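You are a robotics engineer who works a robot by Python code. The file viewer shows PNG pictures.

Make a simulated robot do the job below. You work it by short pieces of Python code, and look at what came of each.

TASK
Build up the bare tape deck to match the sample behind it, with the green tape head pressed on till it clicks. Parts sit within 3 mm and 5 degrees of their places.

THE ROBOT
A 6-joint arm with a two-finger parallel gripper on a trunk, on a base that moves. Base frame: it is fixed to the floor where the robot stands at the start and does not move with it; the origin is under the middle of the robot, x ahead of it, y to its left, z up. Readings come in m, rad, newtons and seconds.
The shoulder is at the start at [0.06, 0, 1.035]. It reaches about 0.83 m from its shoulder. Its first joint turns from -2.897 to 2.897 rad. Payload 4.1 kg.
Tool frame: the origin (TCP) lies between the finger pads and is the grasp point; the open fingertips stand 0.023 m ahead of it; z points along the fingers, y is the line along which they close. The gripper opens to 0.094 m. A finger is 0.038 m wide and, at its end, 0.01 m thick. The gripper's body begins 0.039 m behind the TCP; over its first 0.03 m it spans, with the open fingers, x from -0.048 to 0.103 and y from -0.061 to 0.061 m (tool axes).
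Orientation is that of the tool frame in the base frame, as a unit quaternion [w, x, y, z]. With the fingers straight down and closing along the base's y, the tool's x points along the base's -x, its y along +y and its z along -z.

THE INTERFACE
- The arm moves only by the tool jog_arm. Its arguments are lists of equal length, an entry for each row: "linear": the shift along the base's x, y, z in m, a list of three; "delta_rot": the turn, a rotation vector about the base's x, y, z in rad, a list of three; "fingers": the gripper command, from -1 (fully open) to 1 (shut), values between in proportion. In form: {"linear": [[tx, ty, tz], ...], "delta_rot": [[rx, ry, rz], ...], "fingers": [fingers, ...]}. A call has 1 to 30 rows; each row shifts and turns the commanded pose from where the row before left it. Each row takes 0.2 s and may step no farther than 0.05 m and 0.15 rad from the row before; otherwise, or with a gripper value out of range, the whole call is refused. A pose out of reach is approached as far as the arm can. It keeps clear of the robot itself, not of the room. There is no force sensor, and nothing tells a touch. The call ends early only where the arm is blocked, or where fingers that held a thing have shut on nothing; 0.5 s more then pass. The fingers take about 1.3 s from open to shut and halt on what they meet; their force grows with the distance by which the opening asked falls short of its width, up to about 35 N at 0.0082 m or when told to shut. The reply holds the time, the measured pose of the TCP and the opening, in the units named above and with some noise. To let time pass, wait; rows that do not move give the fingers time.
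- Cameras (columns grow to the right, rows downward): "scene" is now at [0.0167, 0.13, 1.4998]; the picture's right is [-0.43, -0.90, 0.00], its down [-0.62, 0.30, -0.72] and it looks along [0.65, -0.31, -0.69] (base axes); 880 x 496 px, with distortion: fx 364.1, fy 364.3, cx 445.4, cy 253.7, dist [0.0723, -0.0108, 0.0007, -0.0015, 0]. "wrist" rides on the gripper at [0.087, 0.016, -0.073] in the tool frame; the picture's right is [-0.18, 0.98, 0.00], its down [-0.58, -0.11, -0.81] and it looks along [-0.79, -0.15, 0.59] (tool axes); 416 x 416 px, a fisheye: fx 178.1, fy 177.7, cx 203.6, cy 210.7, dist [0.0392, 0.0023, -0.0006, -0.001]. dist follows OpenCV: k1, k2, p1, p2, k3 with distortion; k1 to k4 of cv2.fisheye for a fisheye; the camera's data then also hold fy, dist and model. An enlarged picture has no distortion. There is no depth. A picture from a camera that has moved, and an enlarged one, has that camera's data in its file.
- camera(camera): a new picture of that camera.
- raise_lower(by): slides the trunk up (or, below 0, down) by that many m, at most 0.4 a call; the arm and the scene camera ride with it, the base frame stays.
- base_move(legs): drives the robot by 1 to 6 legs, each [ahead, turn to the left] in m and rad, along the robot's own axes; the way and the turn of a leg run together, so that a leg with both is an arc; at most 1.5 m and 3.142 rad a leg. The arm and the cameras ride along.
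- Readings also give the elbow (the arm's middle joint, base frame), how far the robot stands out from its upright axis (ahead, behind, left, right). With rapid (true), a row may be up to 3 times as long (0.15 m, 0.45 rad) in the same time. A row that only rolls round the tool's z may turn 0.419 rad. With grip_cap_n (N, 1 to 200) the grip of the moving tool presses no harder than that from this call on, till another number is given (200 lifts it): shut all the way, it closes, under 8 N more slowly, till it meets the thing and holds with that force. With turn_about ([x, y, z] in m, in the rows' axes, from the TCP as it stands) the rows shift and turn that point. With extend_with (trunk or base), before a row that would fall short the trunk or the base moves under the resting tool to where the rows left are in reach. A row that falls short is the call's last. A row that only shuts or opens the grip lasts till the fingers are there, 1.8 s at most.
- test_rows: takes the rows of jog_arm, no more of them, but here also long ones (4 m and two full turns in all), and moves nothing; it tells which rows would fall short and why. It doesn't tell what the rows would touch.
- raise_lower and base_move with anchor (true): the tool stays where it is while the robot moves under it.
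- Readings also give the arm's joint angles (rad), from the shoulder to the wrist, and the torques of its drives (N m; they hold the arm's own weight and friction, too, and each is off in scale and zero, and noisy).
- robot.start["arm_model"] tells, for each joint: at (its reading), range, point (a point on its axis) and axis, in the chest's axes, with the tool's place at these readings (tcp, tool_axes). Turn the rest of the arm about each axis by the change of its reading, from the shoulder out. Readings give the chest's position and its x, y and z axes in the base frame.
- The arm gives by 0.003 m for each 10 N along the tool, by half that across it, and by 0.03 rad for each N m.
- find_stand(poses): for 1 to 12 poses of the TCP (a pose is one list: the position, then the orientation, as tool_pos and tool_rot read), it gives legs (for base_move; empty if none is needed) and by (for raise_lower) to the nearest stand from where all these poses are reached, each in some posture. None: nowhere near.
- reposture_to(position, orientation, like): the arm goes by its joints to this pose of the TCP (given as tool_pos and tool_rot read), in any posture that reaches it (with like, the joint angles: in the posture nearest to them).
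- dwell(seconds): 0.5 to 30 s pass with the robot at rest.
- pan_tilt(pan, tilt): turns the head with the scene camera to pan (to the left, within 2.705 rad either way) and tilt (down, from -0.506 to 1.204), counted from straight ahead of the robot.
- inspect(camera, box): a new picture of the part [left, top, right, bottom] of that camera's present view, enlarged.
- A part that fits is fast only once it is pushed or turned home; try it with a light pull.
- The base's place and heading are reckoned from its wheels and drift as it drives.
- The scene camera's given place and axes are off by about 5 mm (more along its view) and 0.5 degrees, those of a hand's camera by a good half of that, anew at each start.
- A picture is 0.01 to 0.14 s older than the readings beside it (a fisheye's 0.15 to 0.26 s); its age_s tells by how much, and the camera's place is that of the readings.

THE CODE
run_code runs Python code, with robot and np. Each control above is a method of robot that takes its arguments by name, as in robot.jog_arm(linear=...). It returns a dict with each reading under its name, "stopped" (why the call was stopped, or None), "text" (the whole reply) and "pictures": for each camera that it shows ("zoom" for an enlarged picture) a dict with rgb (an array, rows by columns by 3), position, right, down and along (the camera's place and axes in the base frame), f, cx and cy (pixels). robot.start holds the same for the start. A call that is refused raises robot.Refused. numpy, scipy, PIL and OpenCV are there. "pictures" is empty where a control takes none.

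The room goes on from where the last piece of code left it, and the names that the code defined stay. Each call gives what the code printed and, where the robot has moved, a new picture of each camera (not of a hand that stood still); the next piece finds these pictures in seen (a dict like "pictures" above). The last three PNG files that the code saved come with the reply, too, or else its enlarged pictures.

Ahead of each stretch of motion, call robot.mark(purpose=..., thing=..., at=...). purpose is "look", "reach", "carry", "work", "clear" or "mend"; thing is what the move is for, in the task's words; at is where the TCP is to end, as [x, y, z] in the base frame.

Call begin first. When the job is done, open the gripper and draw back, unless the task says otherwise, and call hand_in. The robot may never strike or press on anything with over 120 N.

Request:
begin()

```text
The code runs in /workdir/runs/start0.
time_s: 0.0
tool_pos: [0.4269, -0.0509, 1.1066]
tool_rot: [0.001, 0.0, 1.0, 0.0]
finger_gap: 0.094
joint angles: [0.138, 0.003, 0.0, 1.861, 0.0, 1.278, -0.136]
joint torques: [-0.2, -10.64, -0.71, -8.23, 0.02, 0.06, 0.08]
elbow: [0.0945, -0.0036, 1.3478]
trunk travel left (down, up): [-0.465, 0.125]
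robot x, y, heading: [0.0, 0.0003, 0.001]
stands out: [0.475, 0.255, 0.268, 0.268]
chest position: [0.0004, -0.0001, 1.0346]
chest axes: [[1.0, 0.0, 0.0], [0.0, 1.0, 0.0], [0.0, 0.0, 1.0]]
head pan, tilt: [-0.443, 0.763]
at 0 s; pictures: scene, wrist
```

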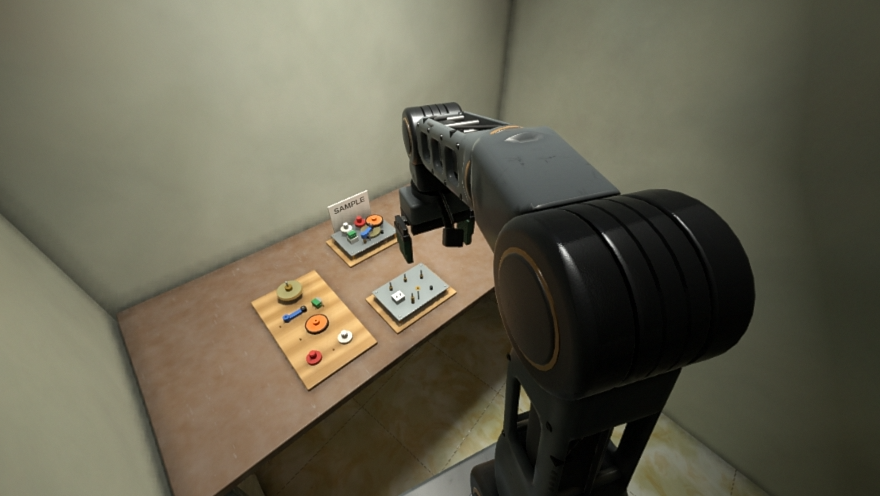

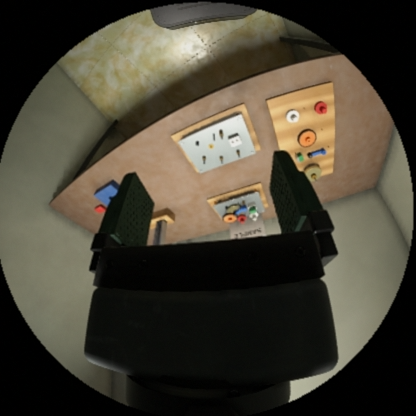

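```python
from PIL import Image
import json
print(robot.start.keys())
print(robot.start['arm_model'])
for k,p in robot.start['pictures'].items():
    print(k,{a:b for a,b in p.items() if a!='rgb'})
Z={}
for n,b in dict(sample=[315,180,415,280],deck=[360,245,460,345],board=[245,260,385,400]).items():
    r=robot.inspect(camera='scene',box=b)
    p=r['pictures']['zoom']; Z[n]=p
    print(n,p['rgb'].shape,{a:b for a,b in p.items() if a!='rgb'})
    Image.fromarray(p['rgb']).save(n+'.png')
```

```text
dict_keys(['stopped', 'text', 'time_s', 'tool_pos', 'tool_rot', 'finger_gap', 'joint angles', 'joint torques', 'elbow', 'trunk travel left (down, up)', 'robot x, y, heading', 'stands out', 'chest position', 'chest axes', 'head pan, tilt', 'pictures', 'arm_model'])
{'at': [0.13701, 0.00401, 0.0, 1.85982, -0.00017, 1.27758, -0.13666], 'range': [[-2.86234, 2.86234], [-1.46608, 2.05949], [0.0, 0.0], [0.03491, 2.56563], [-2.86234, 2.86234], [-2.00713, 2.00713], [-3.00197, 3.00197]], 'point': [[0.06, 0.0, -0.1608], [0.06, 0.0, 0.0001], [0.0604, -0.0001, 0.0937], [0.0972, -0.0052, 0.3121], [0.2098, -0.0207, 0.3156], [0.427, -0.0507, 0.2495], [0.427, -0.0507, 0.1795]], 'axis': [[0.0, 0.0, -1.0], [0.1366, 0.9906, 0.0], [0.0, 0.0, 0.0], [0.1366, 0.9906, 0.0], [0.9484, -0.1308, -0.2889], [0.1365, 0.9906, -0.0002], [0.0001, -0.0002, -1.0]], 'slides': [False, False, False, False, False, False, False], 'tcp': [0.427, -0.0507, 0.0725], 'tool_axes': [[-1.0, 0.0003, -0.0001], [0.0003, 1.0, -0.0002], [0.0001, -0.0002, -1.0]]}
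scene {'position': array([0.0167, 0.13  , 1.4998]), 'right': array([-0.4291, -0.9033,  0.    ]), 'down': array([-0.6237,  0.2963, -0.7234]), 'along': array([ 0.6534, -0.3104, -0.6905]), 'f': 364.1, 'cx': 445.4, 'cy': 253.7, 'fy': 364.3, 'dist': array([ 0.0723, -0.0108,  0.0007, -0.0015,  0.    ]), 'model': 'radial', 'age_s': 0.026}
wrist {'position': array([ 0.3393, -0.0341,  1.1804]), 'right': array([ 0.1852,  0.9827, -0.0013]), 'down': array([ 0.5804, -0.1083,  0.8071]), 'along': array([ 0.7931, -0.1502, -0.5904]), 'f': 178.1, 'cx': 203.6, 'cy': 210.7, 'fy': 177.7, 'dist': array([ 0.0392,  0.0023, -0.0006, -0.001 ]), 'model': 'fisheye', 'age_s': 0.191}
sample (497, 880, 3) {'position': array([0.0167, 0.13  , 1.4998]), 'right': array([-0.4291, -0.9033,  0.    ]), 'down': array([-0.6237,  0.2963, -0.7234]), 'along': array([ 0.6534, -0.3104, -0.6905]), 'f': 1817.2, 'cx': 837.3, 'cy': 366.3, 'age_s': 0.026}
deck (497, 880, 3) {'position': array([0.0167, 0.13  , 1.4998]), 'right': array([-0.4291, -0.9033,  0.    ]), 'down': array([-0.6237,  0.2963, -0.7234]), 'along': array([ 0.6534, -0.3104, -0.6905]), 'f': 1820.0, 'cx': 615.7, 'cy': 43.3, 'age_s': 0.026}
board (497, 880, 3) {'position': array([0.0167, 0.13  , 1.4998]), 'right': array([-0.4291, -0.9033,  0.    ]), 'down': array([-0.6237,  0.2963, -0.7234]), 'along': array([ 0.6534, -0.3104, -0.6905]), 'f': 1311.6, 'cx': 900.0, 'cy': -22.0, 'age_s': 0.026}
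at 0 s; pictures: sample.png, deck.png, board.png
```

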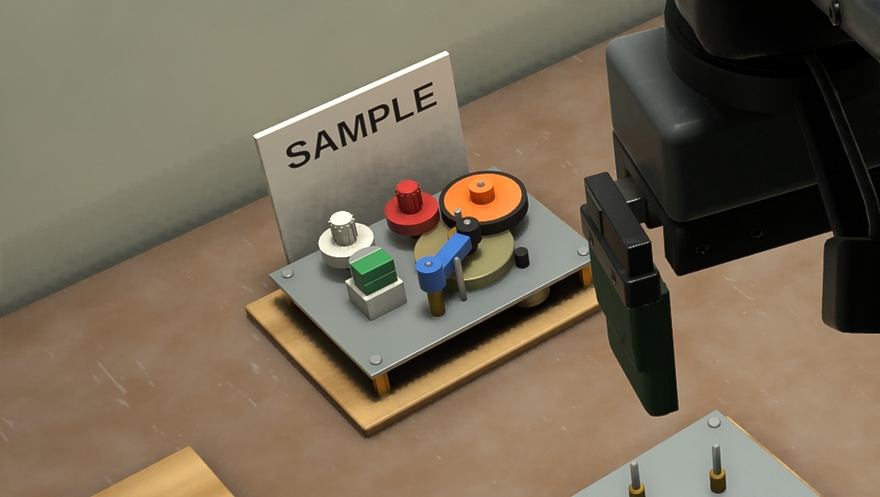

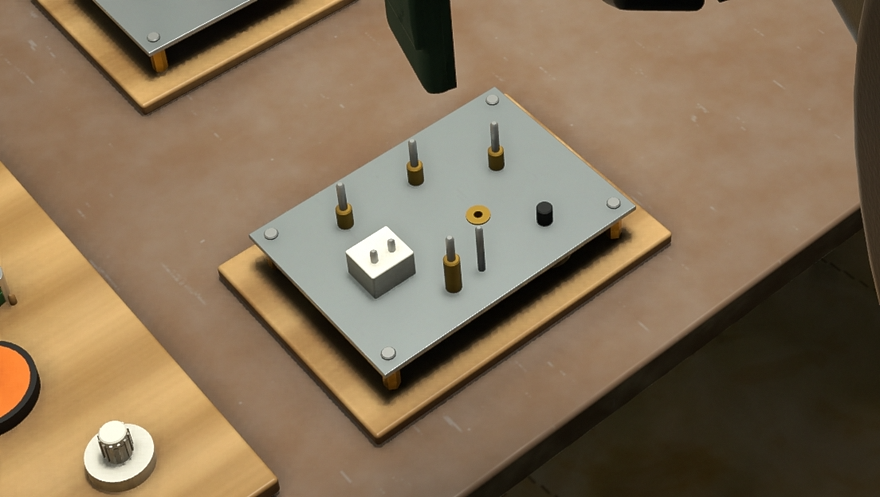

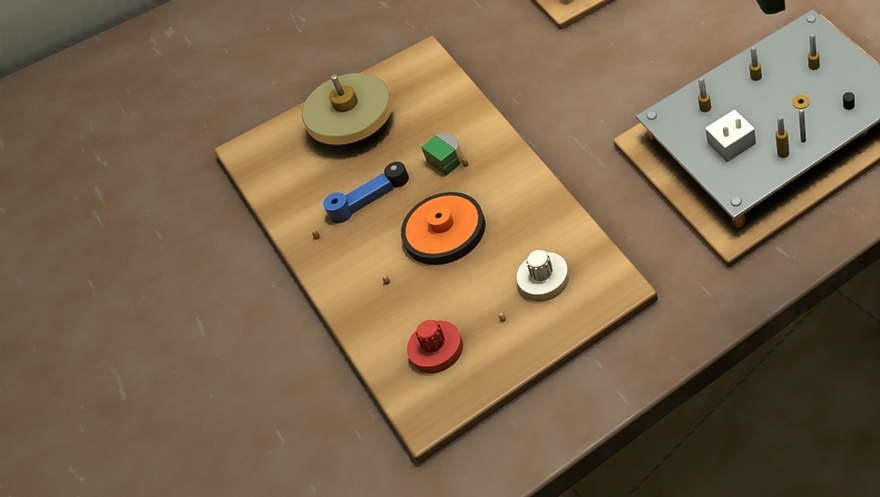

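```python
import cv2
def zoom(cam,cx,cy,w,name=None):
    h=w*496/880 if cam=='scene' else w
    r=robot.inspect(camera=cam,box=[cx-w/2,cy-h/2,cx+w/2,cy+h/2])
    p=r['pictures']['zoom']
    if name:
        Z[name]=p
        Image.fromarray(p['rgb']).save(name+'.png')
    return p
for n,b in dict(s1=(363,233,80),d1=(411,293,100),b1=(305,303,100)).items():
    p=zoom('scene',*b,n); print(n,p['rgb'].shape,p['f'],p['cx'],p['cy'])
```

```text
s1 (497, 880, 3) 4034.2 1345.8 477.1
d1 (497, 880, 3) 3217.5 742.3 -97.5
b1 (497, 880, 3) 3227.3 1663.4 -183.0
at 0 s; pictures: s1.png, d1.png, b1.png
```

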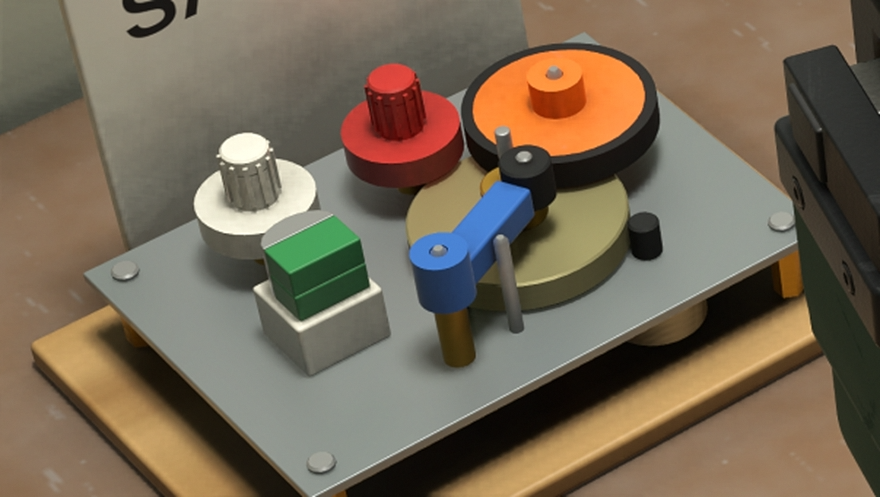

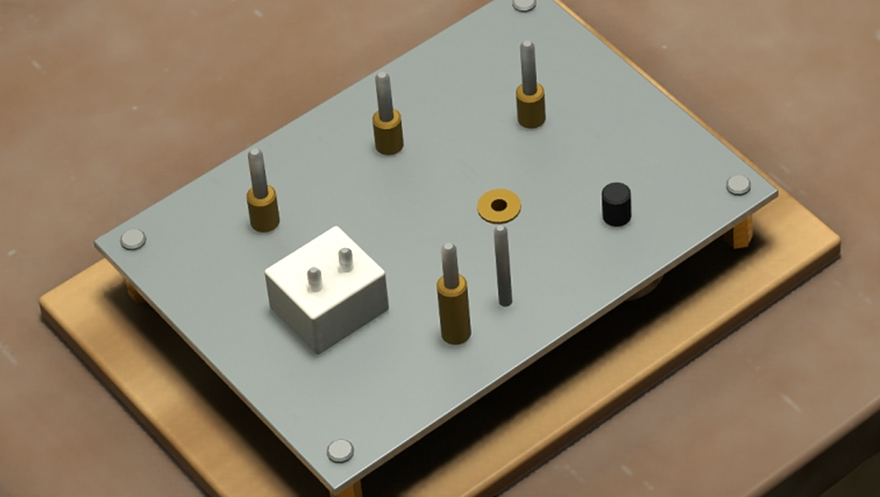

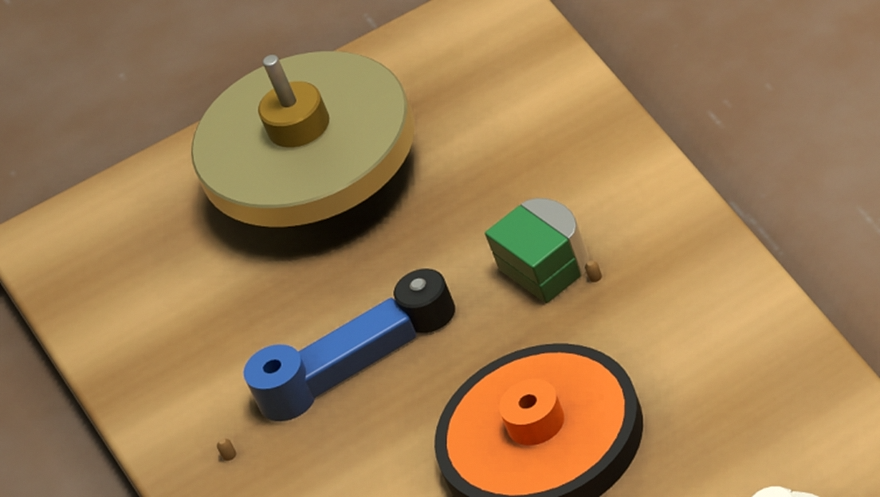

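```python
for n,b in dict(wd=(216,140,100),wb=(303,135,110),ws=(238,205,70)).items():
    p=zoom('wrist',*b,n); print(n,p['rgb'].shape,{a:b for a,b in p.items() if a!='rgb'})
```

```text
wd (416, 416, 3) {'position': array([ 0.3393, -0.0341,  1.1804]), 'right': array([ 0.1852,  0.9827, -0.0013]), 'down': array([ 0.5804, -0.1083,  0.8071]), 'along': array([ 0.7931, -0.1502, -0.5904]), 'f': 589.0, 'cx': 156.0, 'cy': 484.9, 'age_s': 0.191}
wb (416, 416, 3) {'position': array([ 0.3393, -0.0341,  1.1804]), 'right': array([ 0.1852,  0.9827, -0.0013]), 'down': array([ 0.5804, -0.1083,  0.8071]), 'along': array([ 0.7931, -0.1502, -0.5904]), 'f': 348.3, 'cx': -88.9, 'cy': 442.7, 'age_s': 0.191}
ws (416, 416, 3) {'position': array([ 0.3393, -0.0341,  1.1804]), 'right': array([ 0.1852,  0.9827, -0.0013]), 'down': array([ 0.5804, -0.1083,  0.8071]), 'along': array([ 0.7931, -0.1502, -0.5904]), 'f': 994.8, 'cx': 3.1, 'cy': 242.5, 'age_s': 0.191}
at 0 s; pictures: wd.png, wb.png, ws.png
```

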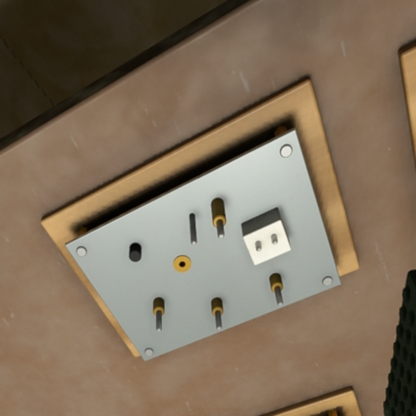

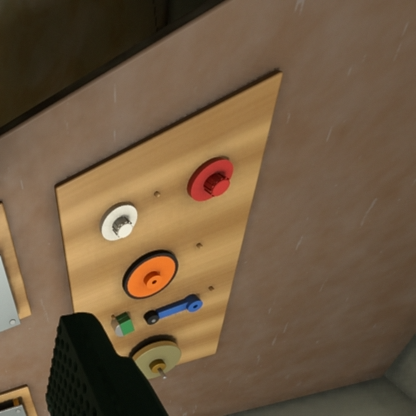

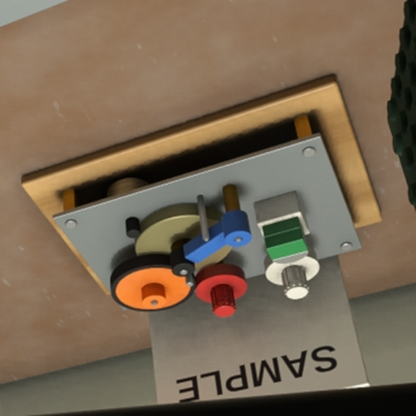

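```python
np.set_printoptions(precision=4,suppress=True,linewidth=160)
def ray(p,u,v):
    d=p['along']+p['right']*(u-p['cx'])/p['f']+p['down']*(v-p['cy'])/p['f']
    return np.array(p['position'],float),d/np.linalg.norm(d)
def tri(*rs):
    A=np.zeros((3,3));b=np.zeros(3)
    for o,d in rs:
        M=np.eye(3)-np.outer(d,d);A+=M;b+=M@o
    X=np.linalg.solve(A,b)
    return X,[round(1000*np.linalg.norm(np.cross(X-o,d)),2) for o,d in rs]
def onz(p,u,v,z):
    o,d=ray(p,u,v);return o+d*(z-o[2])/d[2]
def proj(p,X):
    X=np.asarray(X,float)-p['position']
    z=X@p['along']
    return np.stack([p['cx']+p['f']*(X@p['right'])/z,p['cy']+p['f']*(X@p['down'])/z],-1)
pairs={'screw FL':((340,450),(286,150)),'screw BL':((132,238),(327,281)),'screw FR':((738,184),(81.5,251.5)),'screw BR':((523,3),(149,352)),
'bush':((499,205),(182,264)),'pinW':((255,152),(280,304)),'pinR':((382,75),(219,329)),'pinO':((527,44),(159,329)),'pinL':((449,246),(221,236)),'stop':((500,229),(194,242)),'h1':((314,271),(258.5,248)),'h2':((345,251),(274,241))}
pairs['h1']=((314,271),(274,241));pairs['h2']=((345,251),(258.5,248))
for k,(a,b) in pairs.items(): print(k,*tri(ray(Z['d1'],*a),ray(Z['wd'],*b)))
for k,(a,b) in {'red':((428,329),(220,186)),'white':((538,258),(124,230)),'orange':((438,215),(153,281)),'lever':((334,202),(196,304)),'roller':((394,168),(151,319)),'fly':((334,77),(165,378))}.items(): print(k,*tri(ray(Z['board'],*a),ray(Z['wb'],*b)))
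for k,(a,b) in {'FL':((321,461),(309,152)),'BL':((124,269),(347,245)),'FR':((781,220),(71,224)),'or':((554,72),(154,302)),'lev':((438,249),(239,239)),'rol':((523,156),(184,272)),'cap':((502,131),(190,285)),'red':((392,78),(224,311)),'wh':((244,148),(297,293))}.items(): print(k,*tri(ray(Z['s1'],*a),ray(Z['ws'],*b)))
for n,b in dict(b2=(328,343,90),b3=(315,305,50)).items():
    p=zoom('scene',*b,n)
```

```text
screw FL [0.5066 0.0091 0.8347] [np.float64(1.41), np.float64(1.41)]
screw BL [0.5993 0.0355 0.832 ] [np.float64(1.11), np.float64(1.11)]
screw FR [ 0.5454 -0.1212  0.834 ] [np.float64(1.24), np.float64(1.24)]
screw BR [ 0.6457 -0.0976  0.8227] [np.float64(0.6), np.float64(0.6)]
bush [ 0.5687 -0.0594  0.8309] [np.float64(1.06), np.float64(1.06)]
pinW [0.5907 0.0006 0.8591] [np.float64(0.75), np.float64(0.75)]
pinR [ 0.6053 -0.0406  0.8566] [np.float64(0.43), np.float64(0.43)]
pinO [ 0.596  -0.0803  0.8595] [np.float64(0.92), np.float64(0.92)]
pinL [ 0.5311 -0.0322  0.8676] [np.float64(1.0), np.float64(1.0)]
stop [ 0.5359 -0.048   0.8612] [np.float64(1.1), np.float64(1.1)]
h1 [ 0.5493 -0.0011  0.8534] [np.float64(1.37), np.float64(1.37)]
h2 [ 0.5516 -0.0105  0.8542] [np.float64(1.31), np.float64(1.31)]
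red [0.4948 0.1995 0.8368] [np.float64(2.17), np.float64(2.17)]
white [0.5163 0.131  0.8363] [np.float64(1.74), np.float64(1.74)]
orange [0.5795 0.1795 0.8284] [np.float64(2.19), np.float64(2.19)]
lever [0.618  0.2368 0.8276] [np.float64(2.39), np.float64(2.39)]
roller [0.6349 0.1986 0.8212] [np.float64(2.58), np.float64(2.58)]
fly [0.6911 0.2168 0.8637] [np.float64(0.9), np.float64(0.9)]
FL [0.7573 0.0505 0.833 ] [np.float64(0.72), np.float64(0.72)]
BL [0.8467 0.0773 0.8337] [np.float64(1.1), np.float64(1.1)]
FR [ 0.8012 -0.0812  0.8286] [np.float64(0.03), np.float64(0.03)]
or [ 0.8456 -0.0387  0.8597] [np.float64(0.1), np.float64(0.1)]
lev [0.7803 0.0097 0.8675] [np.float64(0.5), np.float64(0.5)]
rol [ 0.8094 -0.0201  0.8649] [np.float64(0.19), np.float64(0.19)]
cap [ 0.816  -0.0174  0.8694] [np.float64(0.09), np.float64(0.09)]
red [0.8505 0.0012 0.8676] [np.float64(0.14), np.float64(0.14)]
wh [0.8378 0.0423 0.8683] [np.float64(0.28), np.float64(0.28)]
at 0 s; pictures: b2.png, b3.png
```

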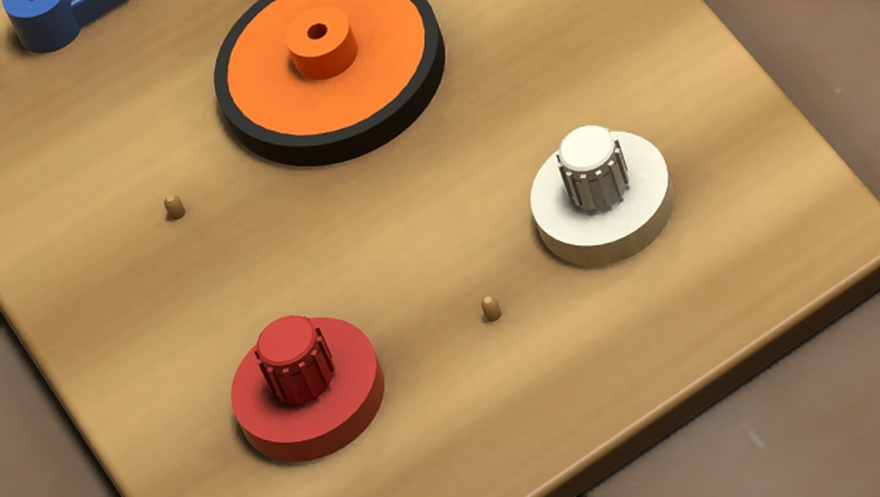

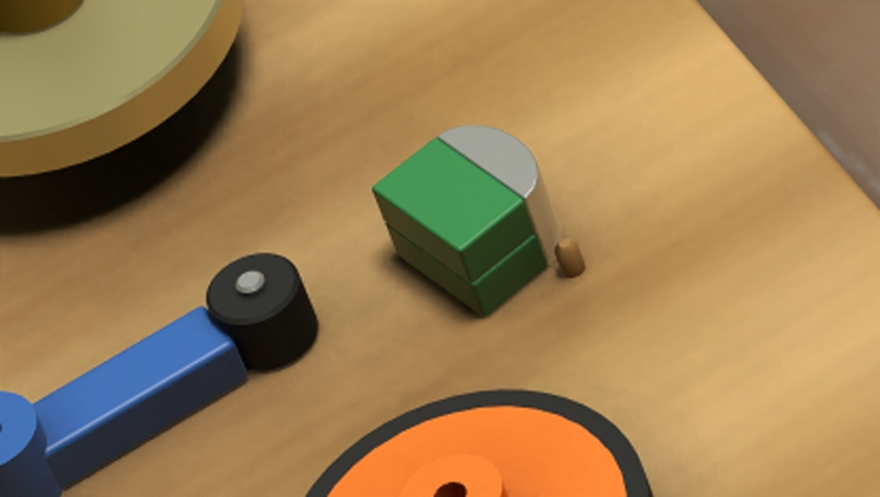

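```python
from scipy.spatial.transform import Rotation as Rot
def q2R(q): return Rot.from_quat([q[1],q[2],q[3],q[0]]).as_matrix()
for i in range(8):
    r=robot.camera(camera='wrist')
    p=r['pictures']['wrist']
    if i==0: print(r.keys()); print(r['text'])
    print(r.get('time_s'),r.get('tool_pos'),r.get('tool_rot'),r.get('joint angles'),p['position'],p['along'],p['right'])
p=zoom('wrist',204,205,200,'wf0')
p=zoom('scene',435,225,147,'sg0')
```

```text
dict_keys(['stopped', 'text', 'taken', 'pictures'])
taken
None None None None [ 0.3393 -0.0341  1.1804] [ 0.7931 -0.1502 -0.5904] [ 0.1852  0.9827 -0.0013]
None None None None [ 0.3393 -0.0341  1.1804] [ 0.7931 -0.1502 -0.5904] [ 0.1852  0.9827 -0.0013]
None None None None [ 0.3393 -0.0341  1.1804] [ 0.7931 -0.1502 -0.5904] [ 0.1852  0.9827 -0.0013]
None None None None [ 0.3393 -0.0341  1.1804] [ 0.7931 -0.1502 -0.5904] [ 0.1852  0.9827 -0.0013]
None None None None [ 0.3393 -0.0341  1.1804] [ 0.7931 -0.1502 -0.5904] [ 0.1852  0.9827 -0.0013]
None None None None [ 0.3393 -0.0341  1.1804] [ 0.7931 -0.1502 -0.5904] [ 0.1852  0.9827 -0.0013]
None None None None [ 0.3393 -0.0341  1.1804] [ 0.7931 -0.1502 -0.5904] [ 0.1852  0.9827 -0.0013]
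None None None None [ 0.3393 -0.0341  1.1804] [ 0.7931 -0.1502 -0.5904] [ 0.1852  0.9827 -0.0013]
at 0 s; pictures: wf0.png, sg0.png
```

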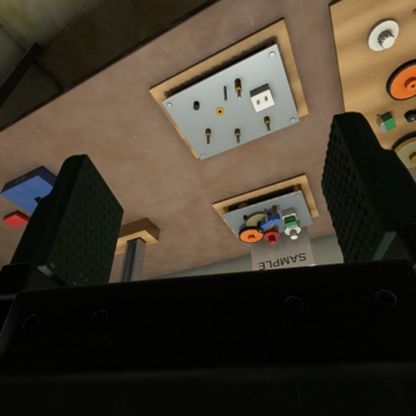

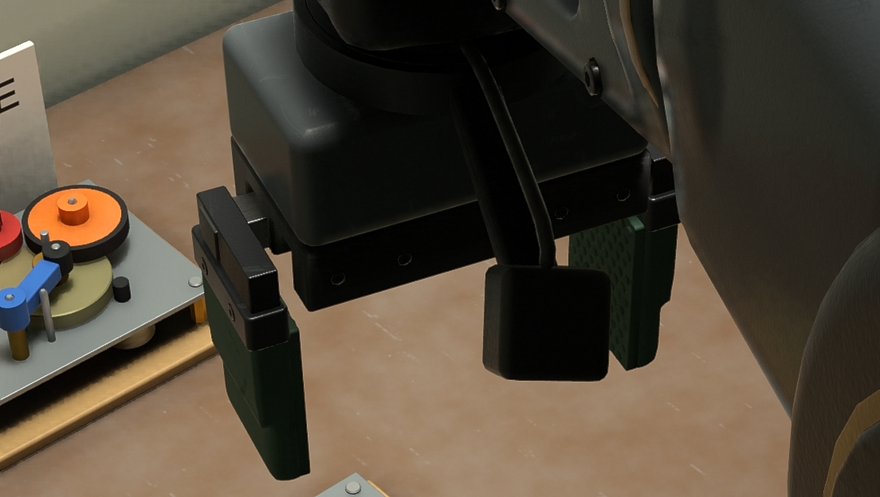

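```python
def save(name,img,scale=2,gamma=1.0):
    im=img.astype(np.float32)/255
    if gamma!=1: im=im**gamma
    im=cv2.resize(im,None,fx=scale,fy=scale,interpolation=cv2.INTER_CUBIC)
    Image.fromarray((np.clip(im,0,1)*255).astype(np.uint8)).save(name+'.png')
p=zoom('wrist',128,208,90,'fL'); save('fL',p['rgb'],2,0.5)
p=zoom('wrist',295,193,100,'fR'); save('fR',p['rgb'],2,0.5)
p=zoom('scene',404,240,90,'fS'); save('fS',p['rgb'],1,0.5)
```

```text
at 0 s; pictures: fL.png, fR.png, fS.png
```

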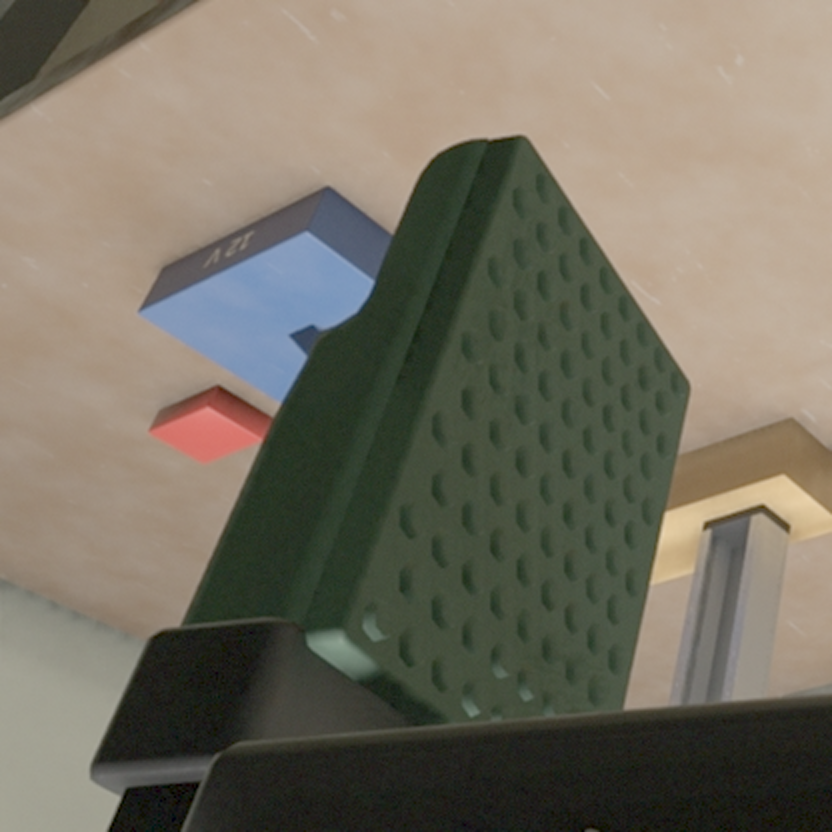

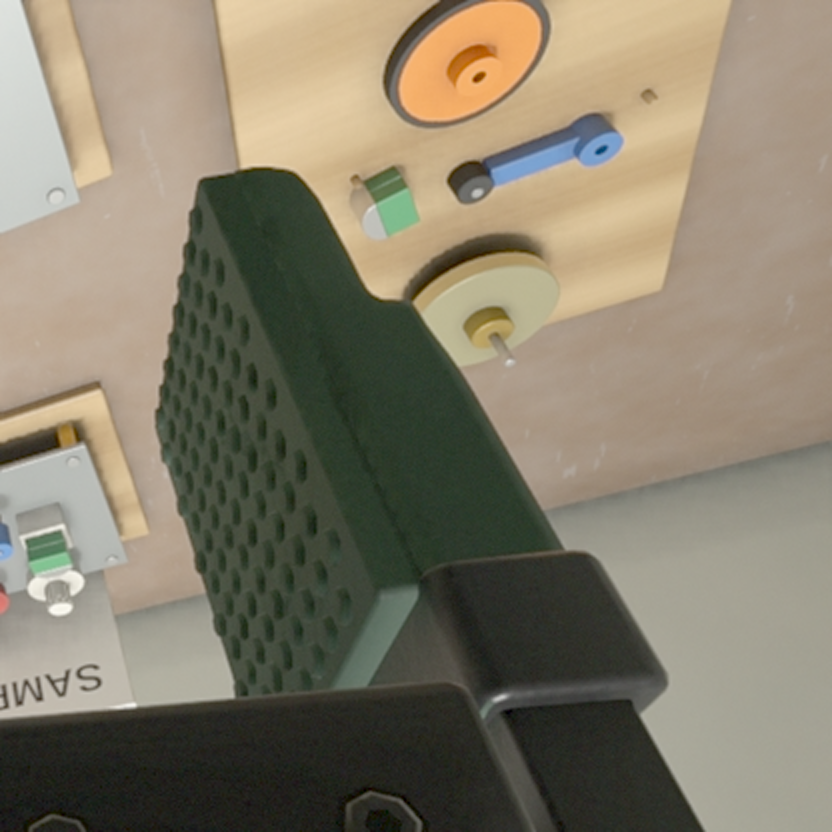

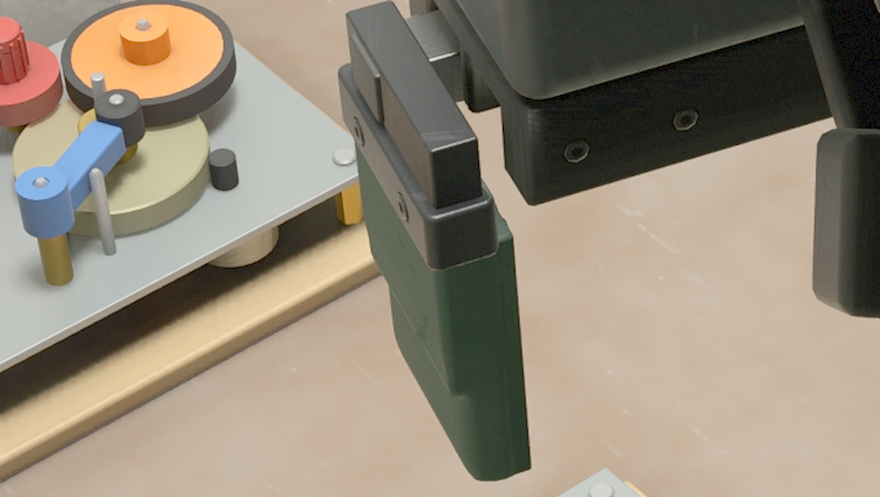

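```python
def Rpsi(deg): return Rot.from_euler('z',deg,degrees=True).as_matrix()@np.diag([-1.,1,-1])
def R2q(R):
    q=Rot.from_matrix(R).as_quat(); return [q[3],q[0],q[1],q[2]]
poses=[[0.69,0.217,0.865]+R2q(Rpsi(15)),[0.69,0.217,0.95]+R2q(Rpsi(15)),[0.495,0.2,0.845]+R2q(Rpsi(15)),[0.6,-0.08,0.88]+R2q(Rpsi(15)),[0.53,-0.03,0.88]+R2q(Rpsi(-45)),[0.64,0.16,0.835]+R2q(Rpsi(-80))]
r=robot.find_stand(poses=[[float(x) for x in p] for p in poses]); print(r['text'])
for n,uv in [('board',(530,495)),('board',(878,240)),('deck',(460,495)),('deck',(858,205))]:
    print(onz(Z[n],*uv,0.80))
print('board corners',[onz(Z['board'],*uv,0.812) for uv in [(216,149),(432,37),(657,294),(417,457)]])
print('head',[onz(Z['b3'],*uv,0.826) for uv in [(373,188),(439,138),(525,199),(462,250)]])
p=zoom('wrist',208,70,140,'wbase'); save('wbase',p['rgb'],2,0.6)
```

```text
legs: [[0.15, 0.0]]
by: 0.0
[0.3958 0.1739 0.8   ]
[ 0.4659 -0.0678  0.8   ]
[0.4473 0.0016 0.8   ]
[ 0.5182 -0.2449  0.8   ]
board corners [array([0.7142, 0.3047, 0.812 ]), array([0.7572, 0.154 , 0.812 ]), array([0.4801, 0.073 , 0.812 ]), array([0.4372, 0.224 , 0.812 ])]
head [array([0.6441, 0.1794, 0.826 ]), array([0.6494, 0.1688, 0.826 ]), array([0.6324, 0.1597, 0.826 ]), array([0.6269, 0.1699, 0.826 ])]
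at 0 s; pictures: scene, wrist, wbase.png
```

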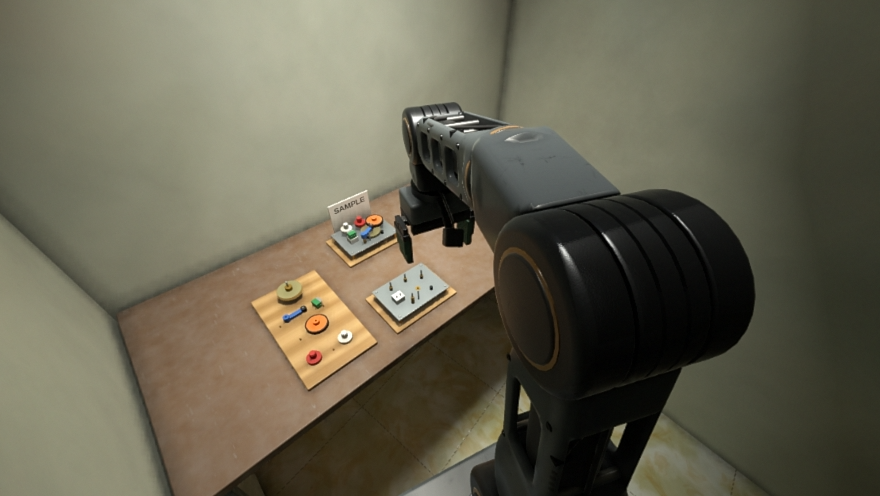

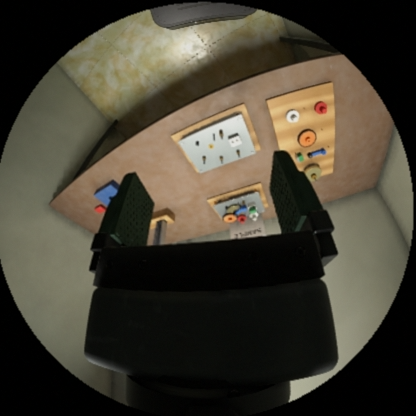

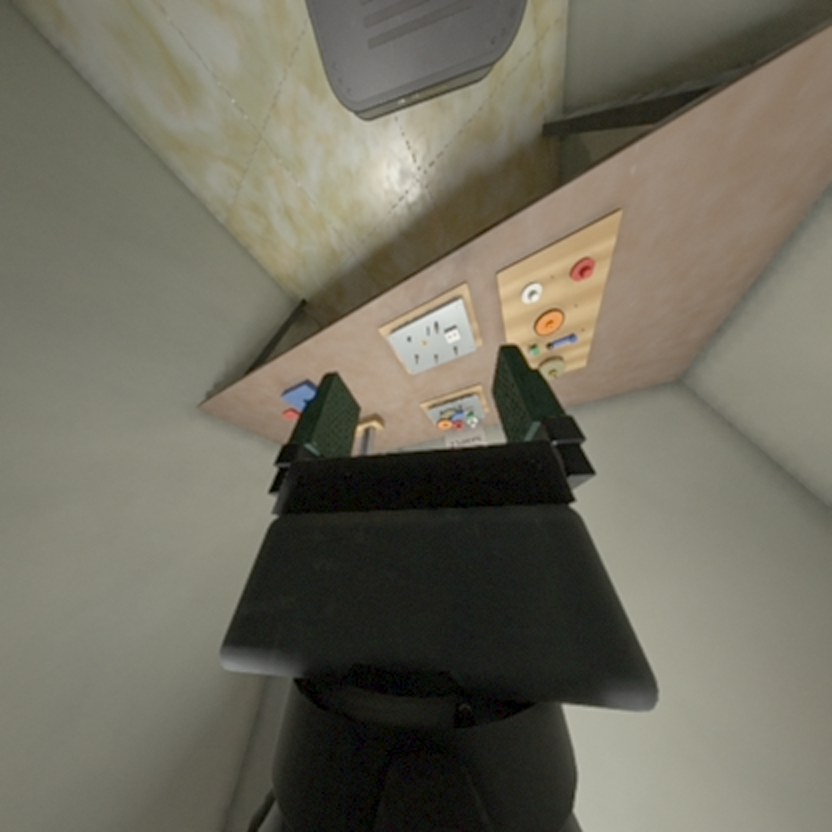

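```python
robot.mark(purpose='reach',thing='flywheel',at=[0.547,-0.051,1.107])
r=robot.base_move(legs=[[0.12,0.0]])
print(r['text']); last=r
print(r['tool_pos'],r['tool_rot'])
print(robot.find_stand(poses=[[float(x) for x in p] for p in poses])['text'])
```

```text
time_s: 1.3
tool_pos: [0.5452, -0.0507, 1.1083]
tool_rot: [0.002, 0.0, 1.0, 0.0]
finger_gap: 0.094
joint angles: [0.136, 0.003, 0.0, 1.859, 0.0, 1.278, -0.136]
joint torques: [-0.48, -10.07, -0.39, -7.42, 0.04, -0.1, 0.06]
elbow: [0.2157, -0.0048, 1.3459]
trunk travel left (down, up): [-0.465, 0.125]
robot x, y, heading: [0.1184, -0.0017, 0.005]
stands out: [0.474, 0.255, 0.268, 0.268]
chest position: [0.1158, -0.0008, 1.0355]
chest axes: [[1.0, 0.0004, 0.0011], [-0.0004, 1.0, 0.0], [-0.0011, 0.0, 1.0]]
head pan, tilt: [-0.443, 0.763]
[0.5452, -0.0507, 1.1083] [0.002, 0.0, 1.0, 0.0]
legs: [[0.075, 0.0]]
by: 0.1
at 1 s; pictures: scene, wrist
```

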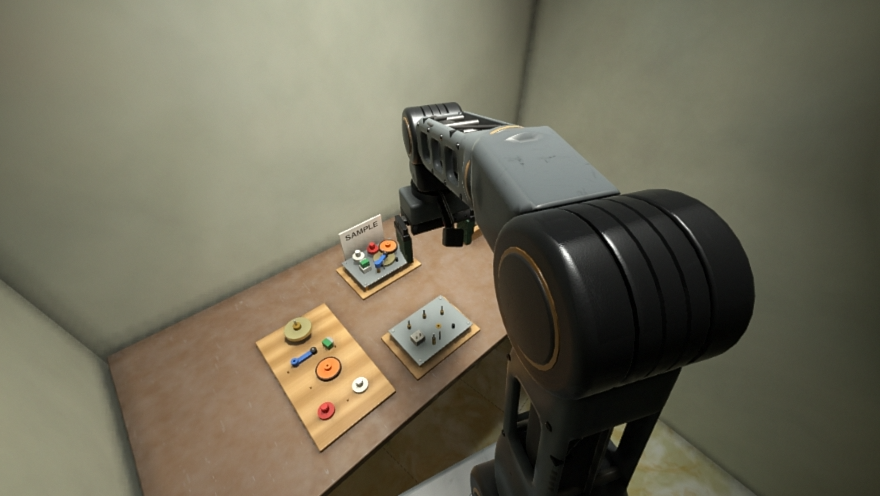

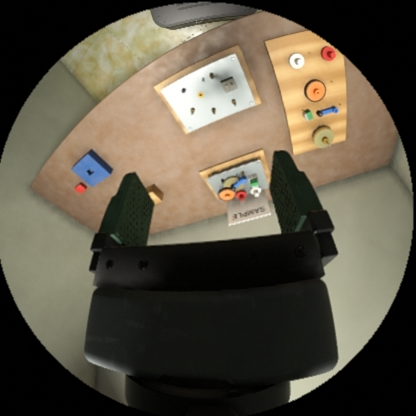

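```python
P0=np.array(last['tool_pos'])
for p,psi in [([0.69,0.217,0.865],15),([0.69,0.217,0.95],15),([0.495,0.2,0.845],15),([0.6,-0.08,0.88],15),([0.53,-0.03,0.88],-45),([0.64,0.16,0.835],-63),([0.62,0.237,0.835],-70)]:
    t=robot.test_rows(linear=[(np.array(p)-P0).tolist()],delta_rot=[[0,0,np.radians(psi)]],fingers=[-1])
    print(p,psi,t['text'])
def projfull(p,X):
    X=np.asarray(X,float)-p['position']; x,y,z=X@p['right'],X@p['down'],X@p['along']; k=p['dist']
    if p['model']=='fisheye':
        r=np.hypot(x,y); th=np.arctan2(r,z); td=th*(1+k[0]*th**2+k[1]*th**4+k[2]*th**6+k[3]*th**8)
        return np.array([p['cx']+p['f']*td*x/r,p['cy']+p['fy']*td*y/r])
    a,b=x/z,y/z; r2=a*a+b*b; s=1+k[0]*r2+k[1]*r2*r2
    return np.array([p['cx']+p['f']*(a*s+2*k[2]*a*b+k[3]*(r2+2*a*a)),p['cy']+p['fy']*(b*s+k[2]*(r2+2*b*b)+2*k[3]*a*b)])
def look(cam,X,size,name,scale=None,gamma=1.0):
    f=robot.camera(camera=cam)['pictures'][cam]
    uv=projfull(f,X); d=np.linalg.norm(np.array(X)-f['position'])
    w=size/d*f['f']
    p=zoom(cam,uv[0],uv[1],w,name); p['cam']=cam; p['stop']=STOP
    save(name,p['rgb'],scale or (2 if cam=='wrist' else 1),gamma)
    return p
STOP=1
look('wrist',[0.572,-0.043,0.84],0.19,'w1d'); look('wrist',[0.82,0.0,0.85],0.17,'w1s'); look('wrist',[0.64,0.2,0.83],0.17,'w1b')
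print({a:b for a,b in Z['w1d'].items() if a!='rgb'})
```

```text
[0.69, 0.217, 0.865] 15 every row is in reach
[0.69, 0.217, 0.95] 15 every row is in reach
[0.495, 0.2, 0.845] 15 every row is in reach
[0.6, -0.08, 0.88] 15 every row is in reach
[0.53, -0.03, 0.88] -45 every row is in reach
[0.64, 0.16, 0.835] -63 every row is in reach
[0.62, 0.237, 0.835] -70 every row is in reach
{'position': array([ 0.4591, -0.0349,  1.182 ]), 'right': array([0.1843, 0.9828, 0.0004]), 'down': array([ 0.5805, -0.1092,  0.8069]), 'along': array([ 0.7931, -0.1486, -0.5907]), 'f': 491.1, 'cx': 180.7, 'cy': 603.1, 'age_s': 0.184, 'cam': 'wrist', 'stop': 1}
at 1 s; pictures: scene, wrist, w1d.png, w1s.png, w1b.png
```

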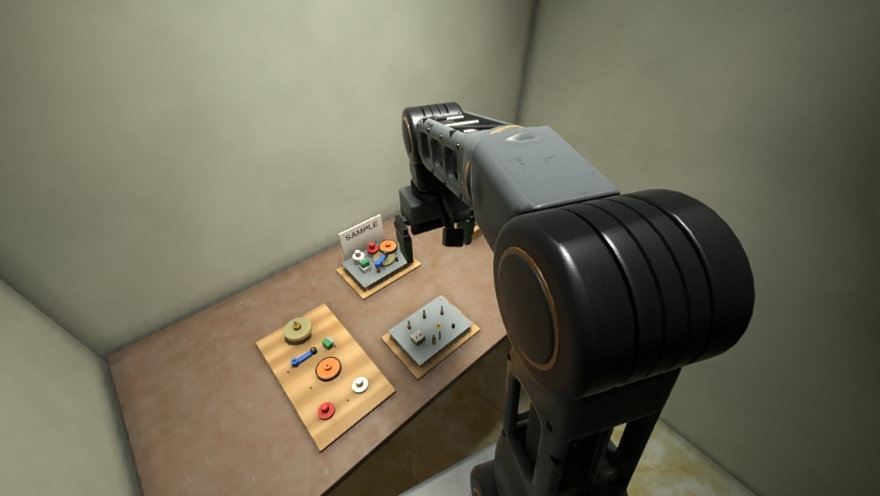

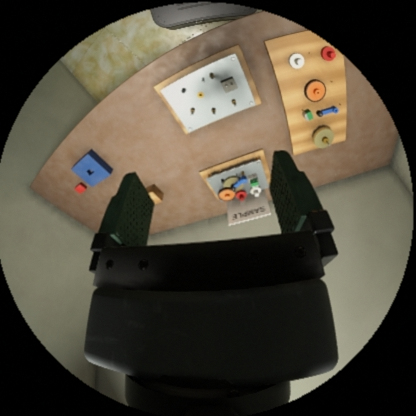

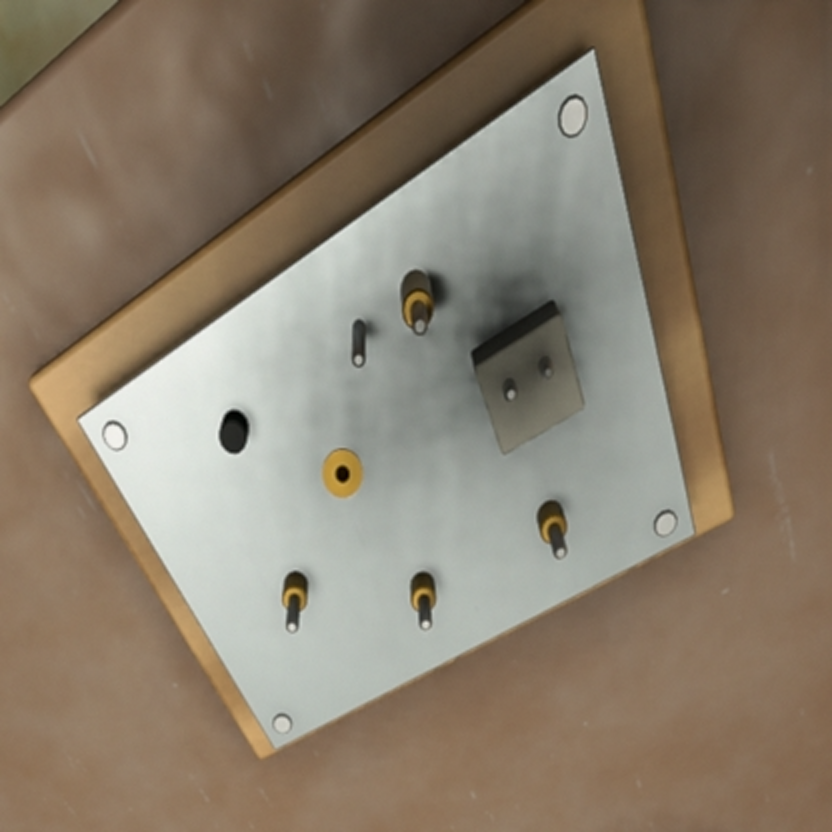

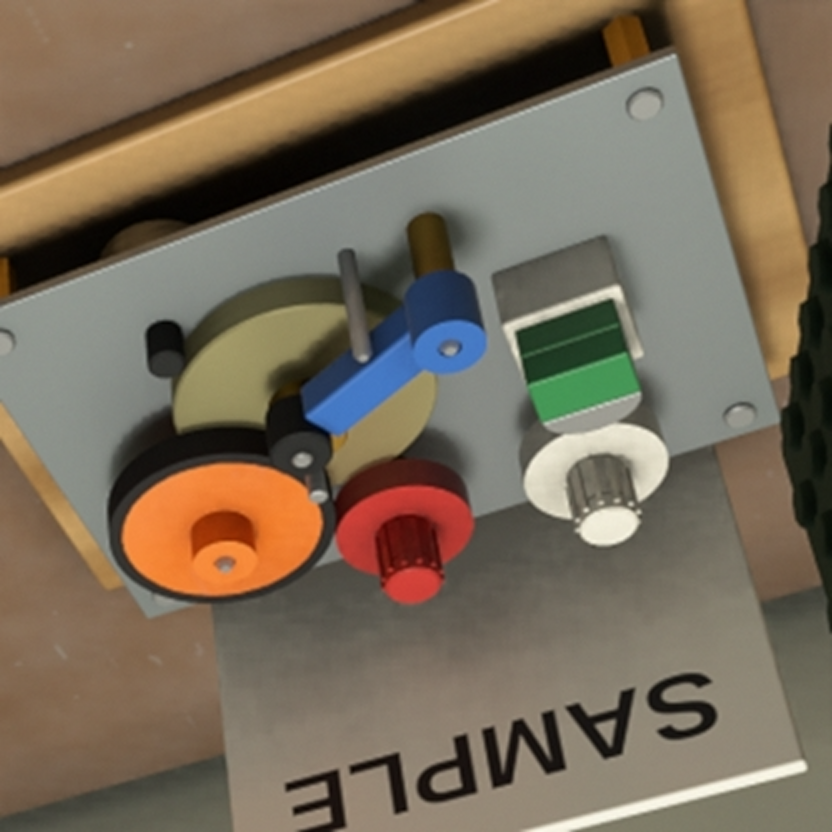

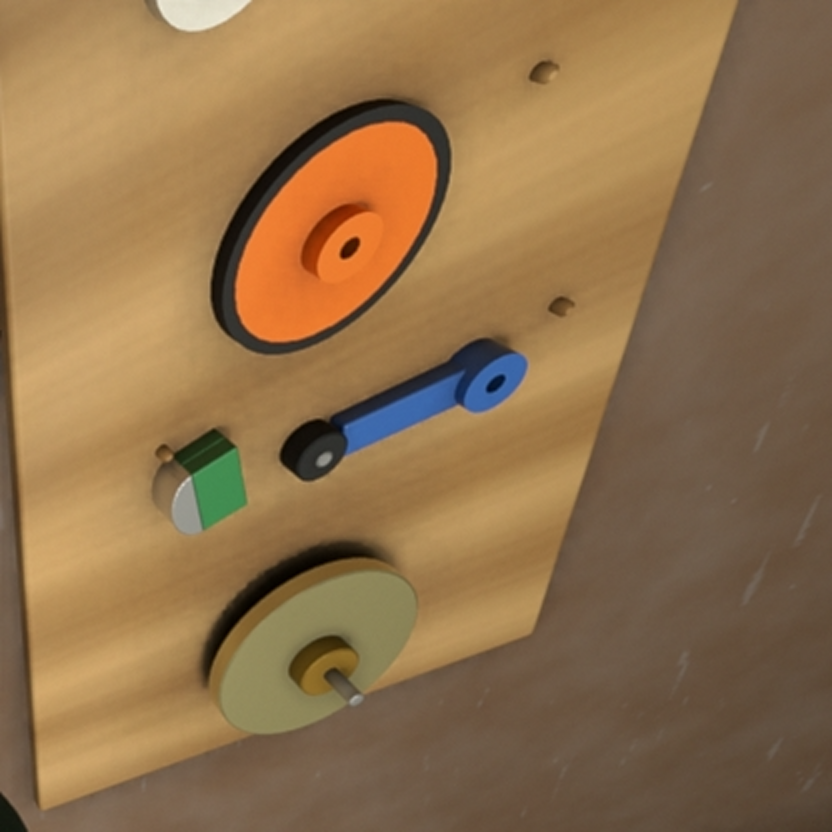

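```python
import time
for i in range(4):
    p=robot.camera(camera='wrist')['pictures']['wrist']; print('plain',p['position'],p['along'],p['age_s'])
for i in range(4):
    time.sleep(0.12)
    p=robot.camera(camera='wrist')['pictures']['wrist']; print('sleep',p['position'],p['along'],p['age_s'])
for i in range(3):
    t=robot.test_rows(linear=[[0,0,0.001]],delta_rot=[[0,0,0]],fingers=[-1])
    p=robot.camera(camera='wrist')['pictures']['wrist']; print('test',p['position'],p['along'],p['age_s'],list(t.keys()))
print([a for a in dir(robot) if not a.startswith('_')])
```

```text
plain [ 0.4591 -0.0349  1.182 ] [ 0.7931 -0.1486 -0.5907] 0.184
plain [ 0.4591 -0.0349  1.182 ] [ 0.7931 -0.1486 -0.5907] 0.184
plain [ 0.4591 -0.0349  1.182 ] [ 0.7931 -0.1486 -0.5907] 0.184
plain [ 0.4591 -0.0349  1.182 ] [ 0.7931 -0.1486 -0.5907] 0.184
sleep [ 0.4591 -0.0349  1.182 ] [ 0.7931 -0.1486 -0.5907] 0.184
sleep [ 0.4591 -0.0349  1.182 ] [ 0.7931 -0.1486 -0.5907] 0.184
sleep [ 0.4591 -0.0349  1.182 ] [ 0.7931 -0.1486 -0.5907] 0.184
sleep [ 0.4591 -0.0349  1.182 ] [ 0.7931 -0.1486 -0.5907] 0.184
test [ 0.4591 -0.0349  1.182 ] [ 0.7931 -0.1486 -0.5907] 0.184 ['stopped', 'text', 'every row is in reach', 'pictures']
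test [ 0.4591 -0.0349  1.182 ] [ 0.7931 -0.1486 -0.5907] 0.184 ['stopped', 'text', 'every row is in reach', 'pictures']
test [ 0.4591 -0.0349  1.182 ] [ 0.7931 -0.1486 -0.5907] 0.184 ['stopped', 'text', 'every row is in reach', 'pictures']
['Refused', 'start']
at 1 s; pictures: scene, wrist
```

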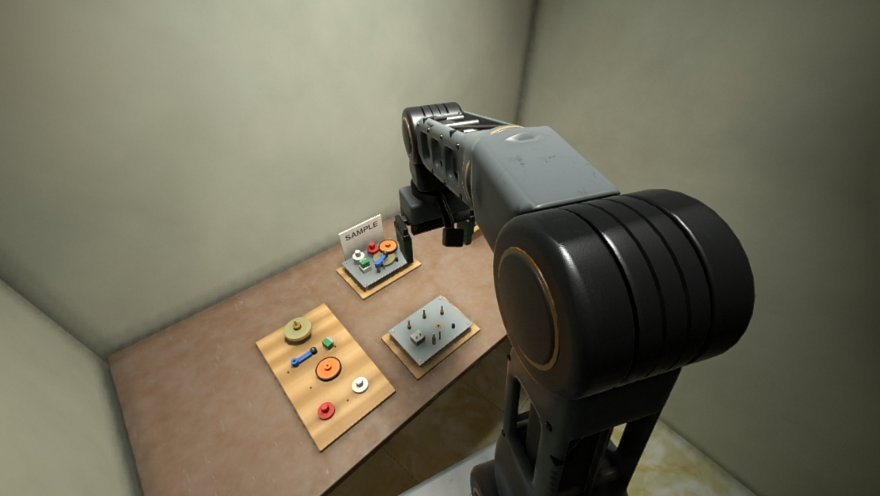

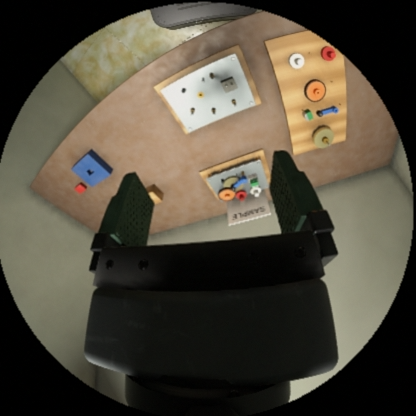

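```python
G={'FL':[0.5066,0.0091,0.833],'BL':[0.5993,0.0355,0.833],'FR':[0.5454,-0.1212,0.833],'BR':[0.638,-0.095,0.833],'dA':[0.545,-0.02,0.85],'dB':[0.585,-0.06,0.845],'dC':[0.59,0.0,0.845],
 'red':[0.4948,0.1995,0.825],'white':[0.5163,0.131,0.825],'idler':[0.5795,0.1795,0.82],'lever':[0.625,0.218,0.82],'head':[0.64,0.166,0.82],'fly':[0.691,0.217,0.84],
 'sA':[0.79,0.015,0.85],'sB':[0.83,-0.02,0.85],'sC':[0.83,0.05,0.85]}
FULL={}
def grab(cam,keys,size=0.075):
    f=robot.camera(camera=cam)['pictures'][cam]; FULL[(cam,STOP)]=f
    for k in keys:
        X=np.array(G[k]); uv=projfull(f,X); d=np.linalg.norm(X-f['position'])
        if (X-f['position'])@f['along']/d<0.42: continue
        w=size/d*f['f']*(880/496 if cam=='scene' else 1)
        try: p=zoom(cam,uv[0],uv[1],w)
        except robot.Refused as e: print(k,e); continue
        p['cam']=cam;p['stop']=STOP; Z[f'{cam[0]}{STOP}_{k}']=p
def sheet(name,keys,cols=3,scale=1,gamma=1):
    ims=[Z[k]['rgb'] if isinstance(k,str) else k for k in keys]
    h,w=ims[0].shape[:2]; rows=(len(ims)+cols-1)//cols
    S=np.zeros((rows*h,cols*w,3),np.uint8)
    for i,im in enumerate(ims): S[i//cols*h:i//cols*h+im.shape[0],i%cols*w:i%cols*w+im.shape[1]]=im
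    save(name,S,scale,gamma)
t0=time.time()
grab('wrist',G); grab('scene',G); print(time.time()-t0)
sheet('a',['w1_'+k for k in ['dA','dB','red','white','fly','head']])
sheet('b',['s1_'+k for k in ['dA','dB','sA','sB','fly','lever']],cols=2)
sheet('c',['w1_'+k for k in ['sA','sB']],cols=2,scale=2)
```

```text
22.93547511100769
at 1 s; pictures: a.png, b.png, c.png
```

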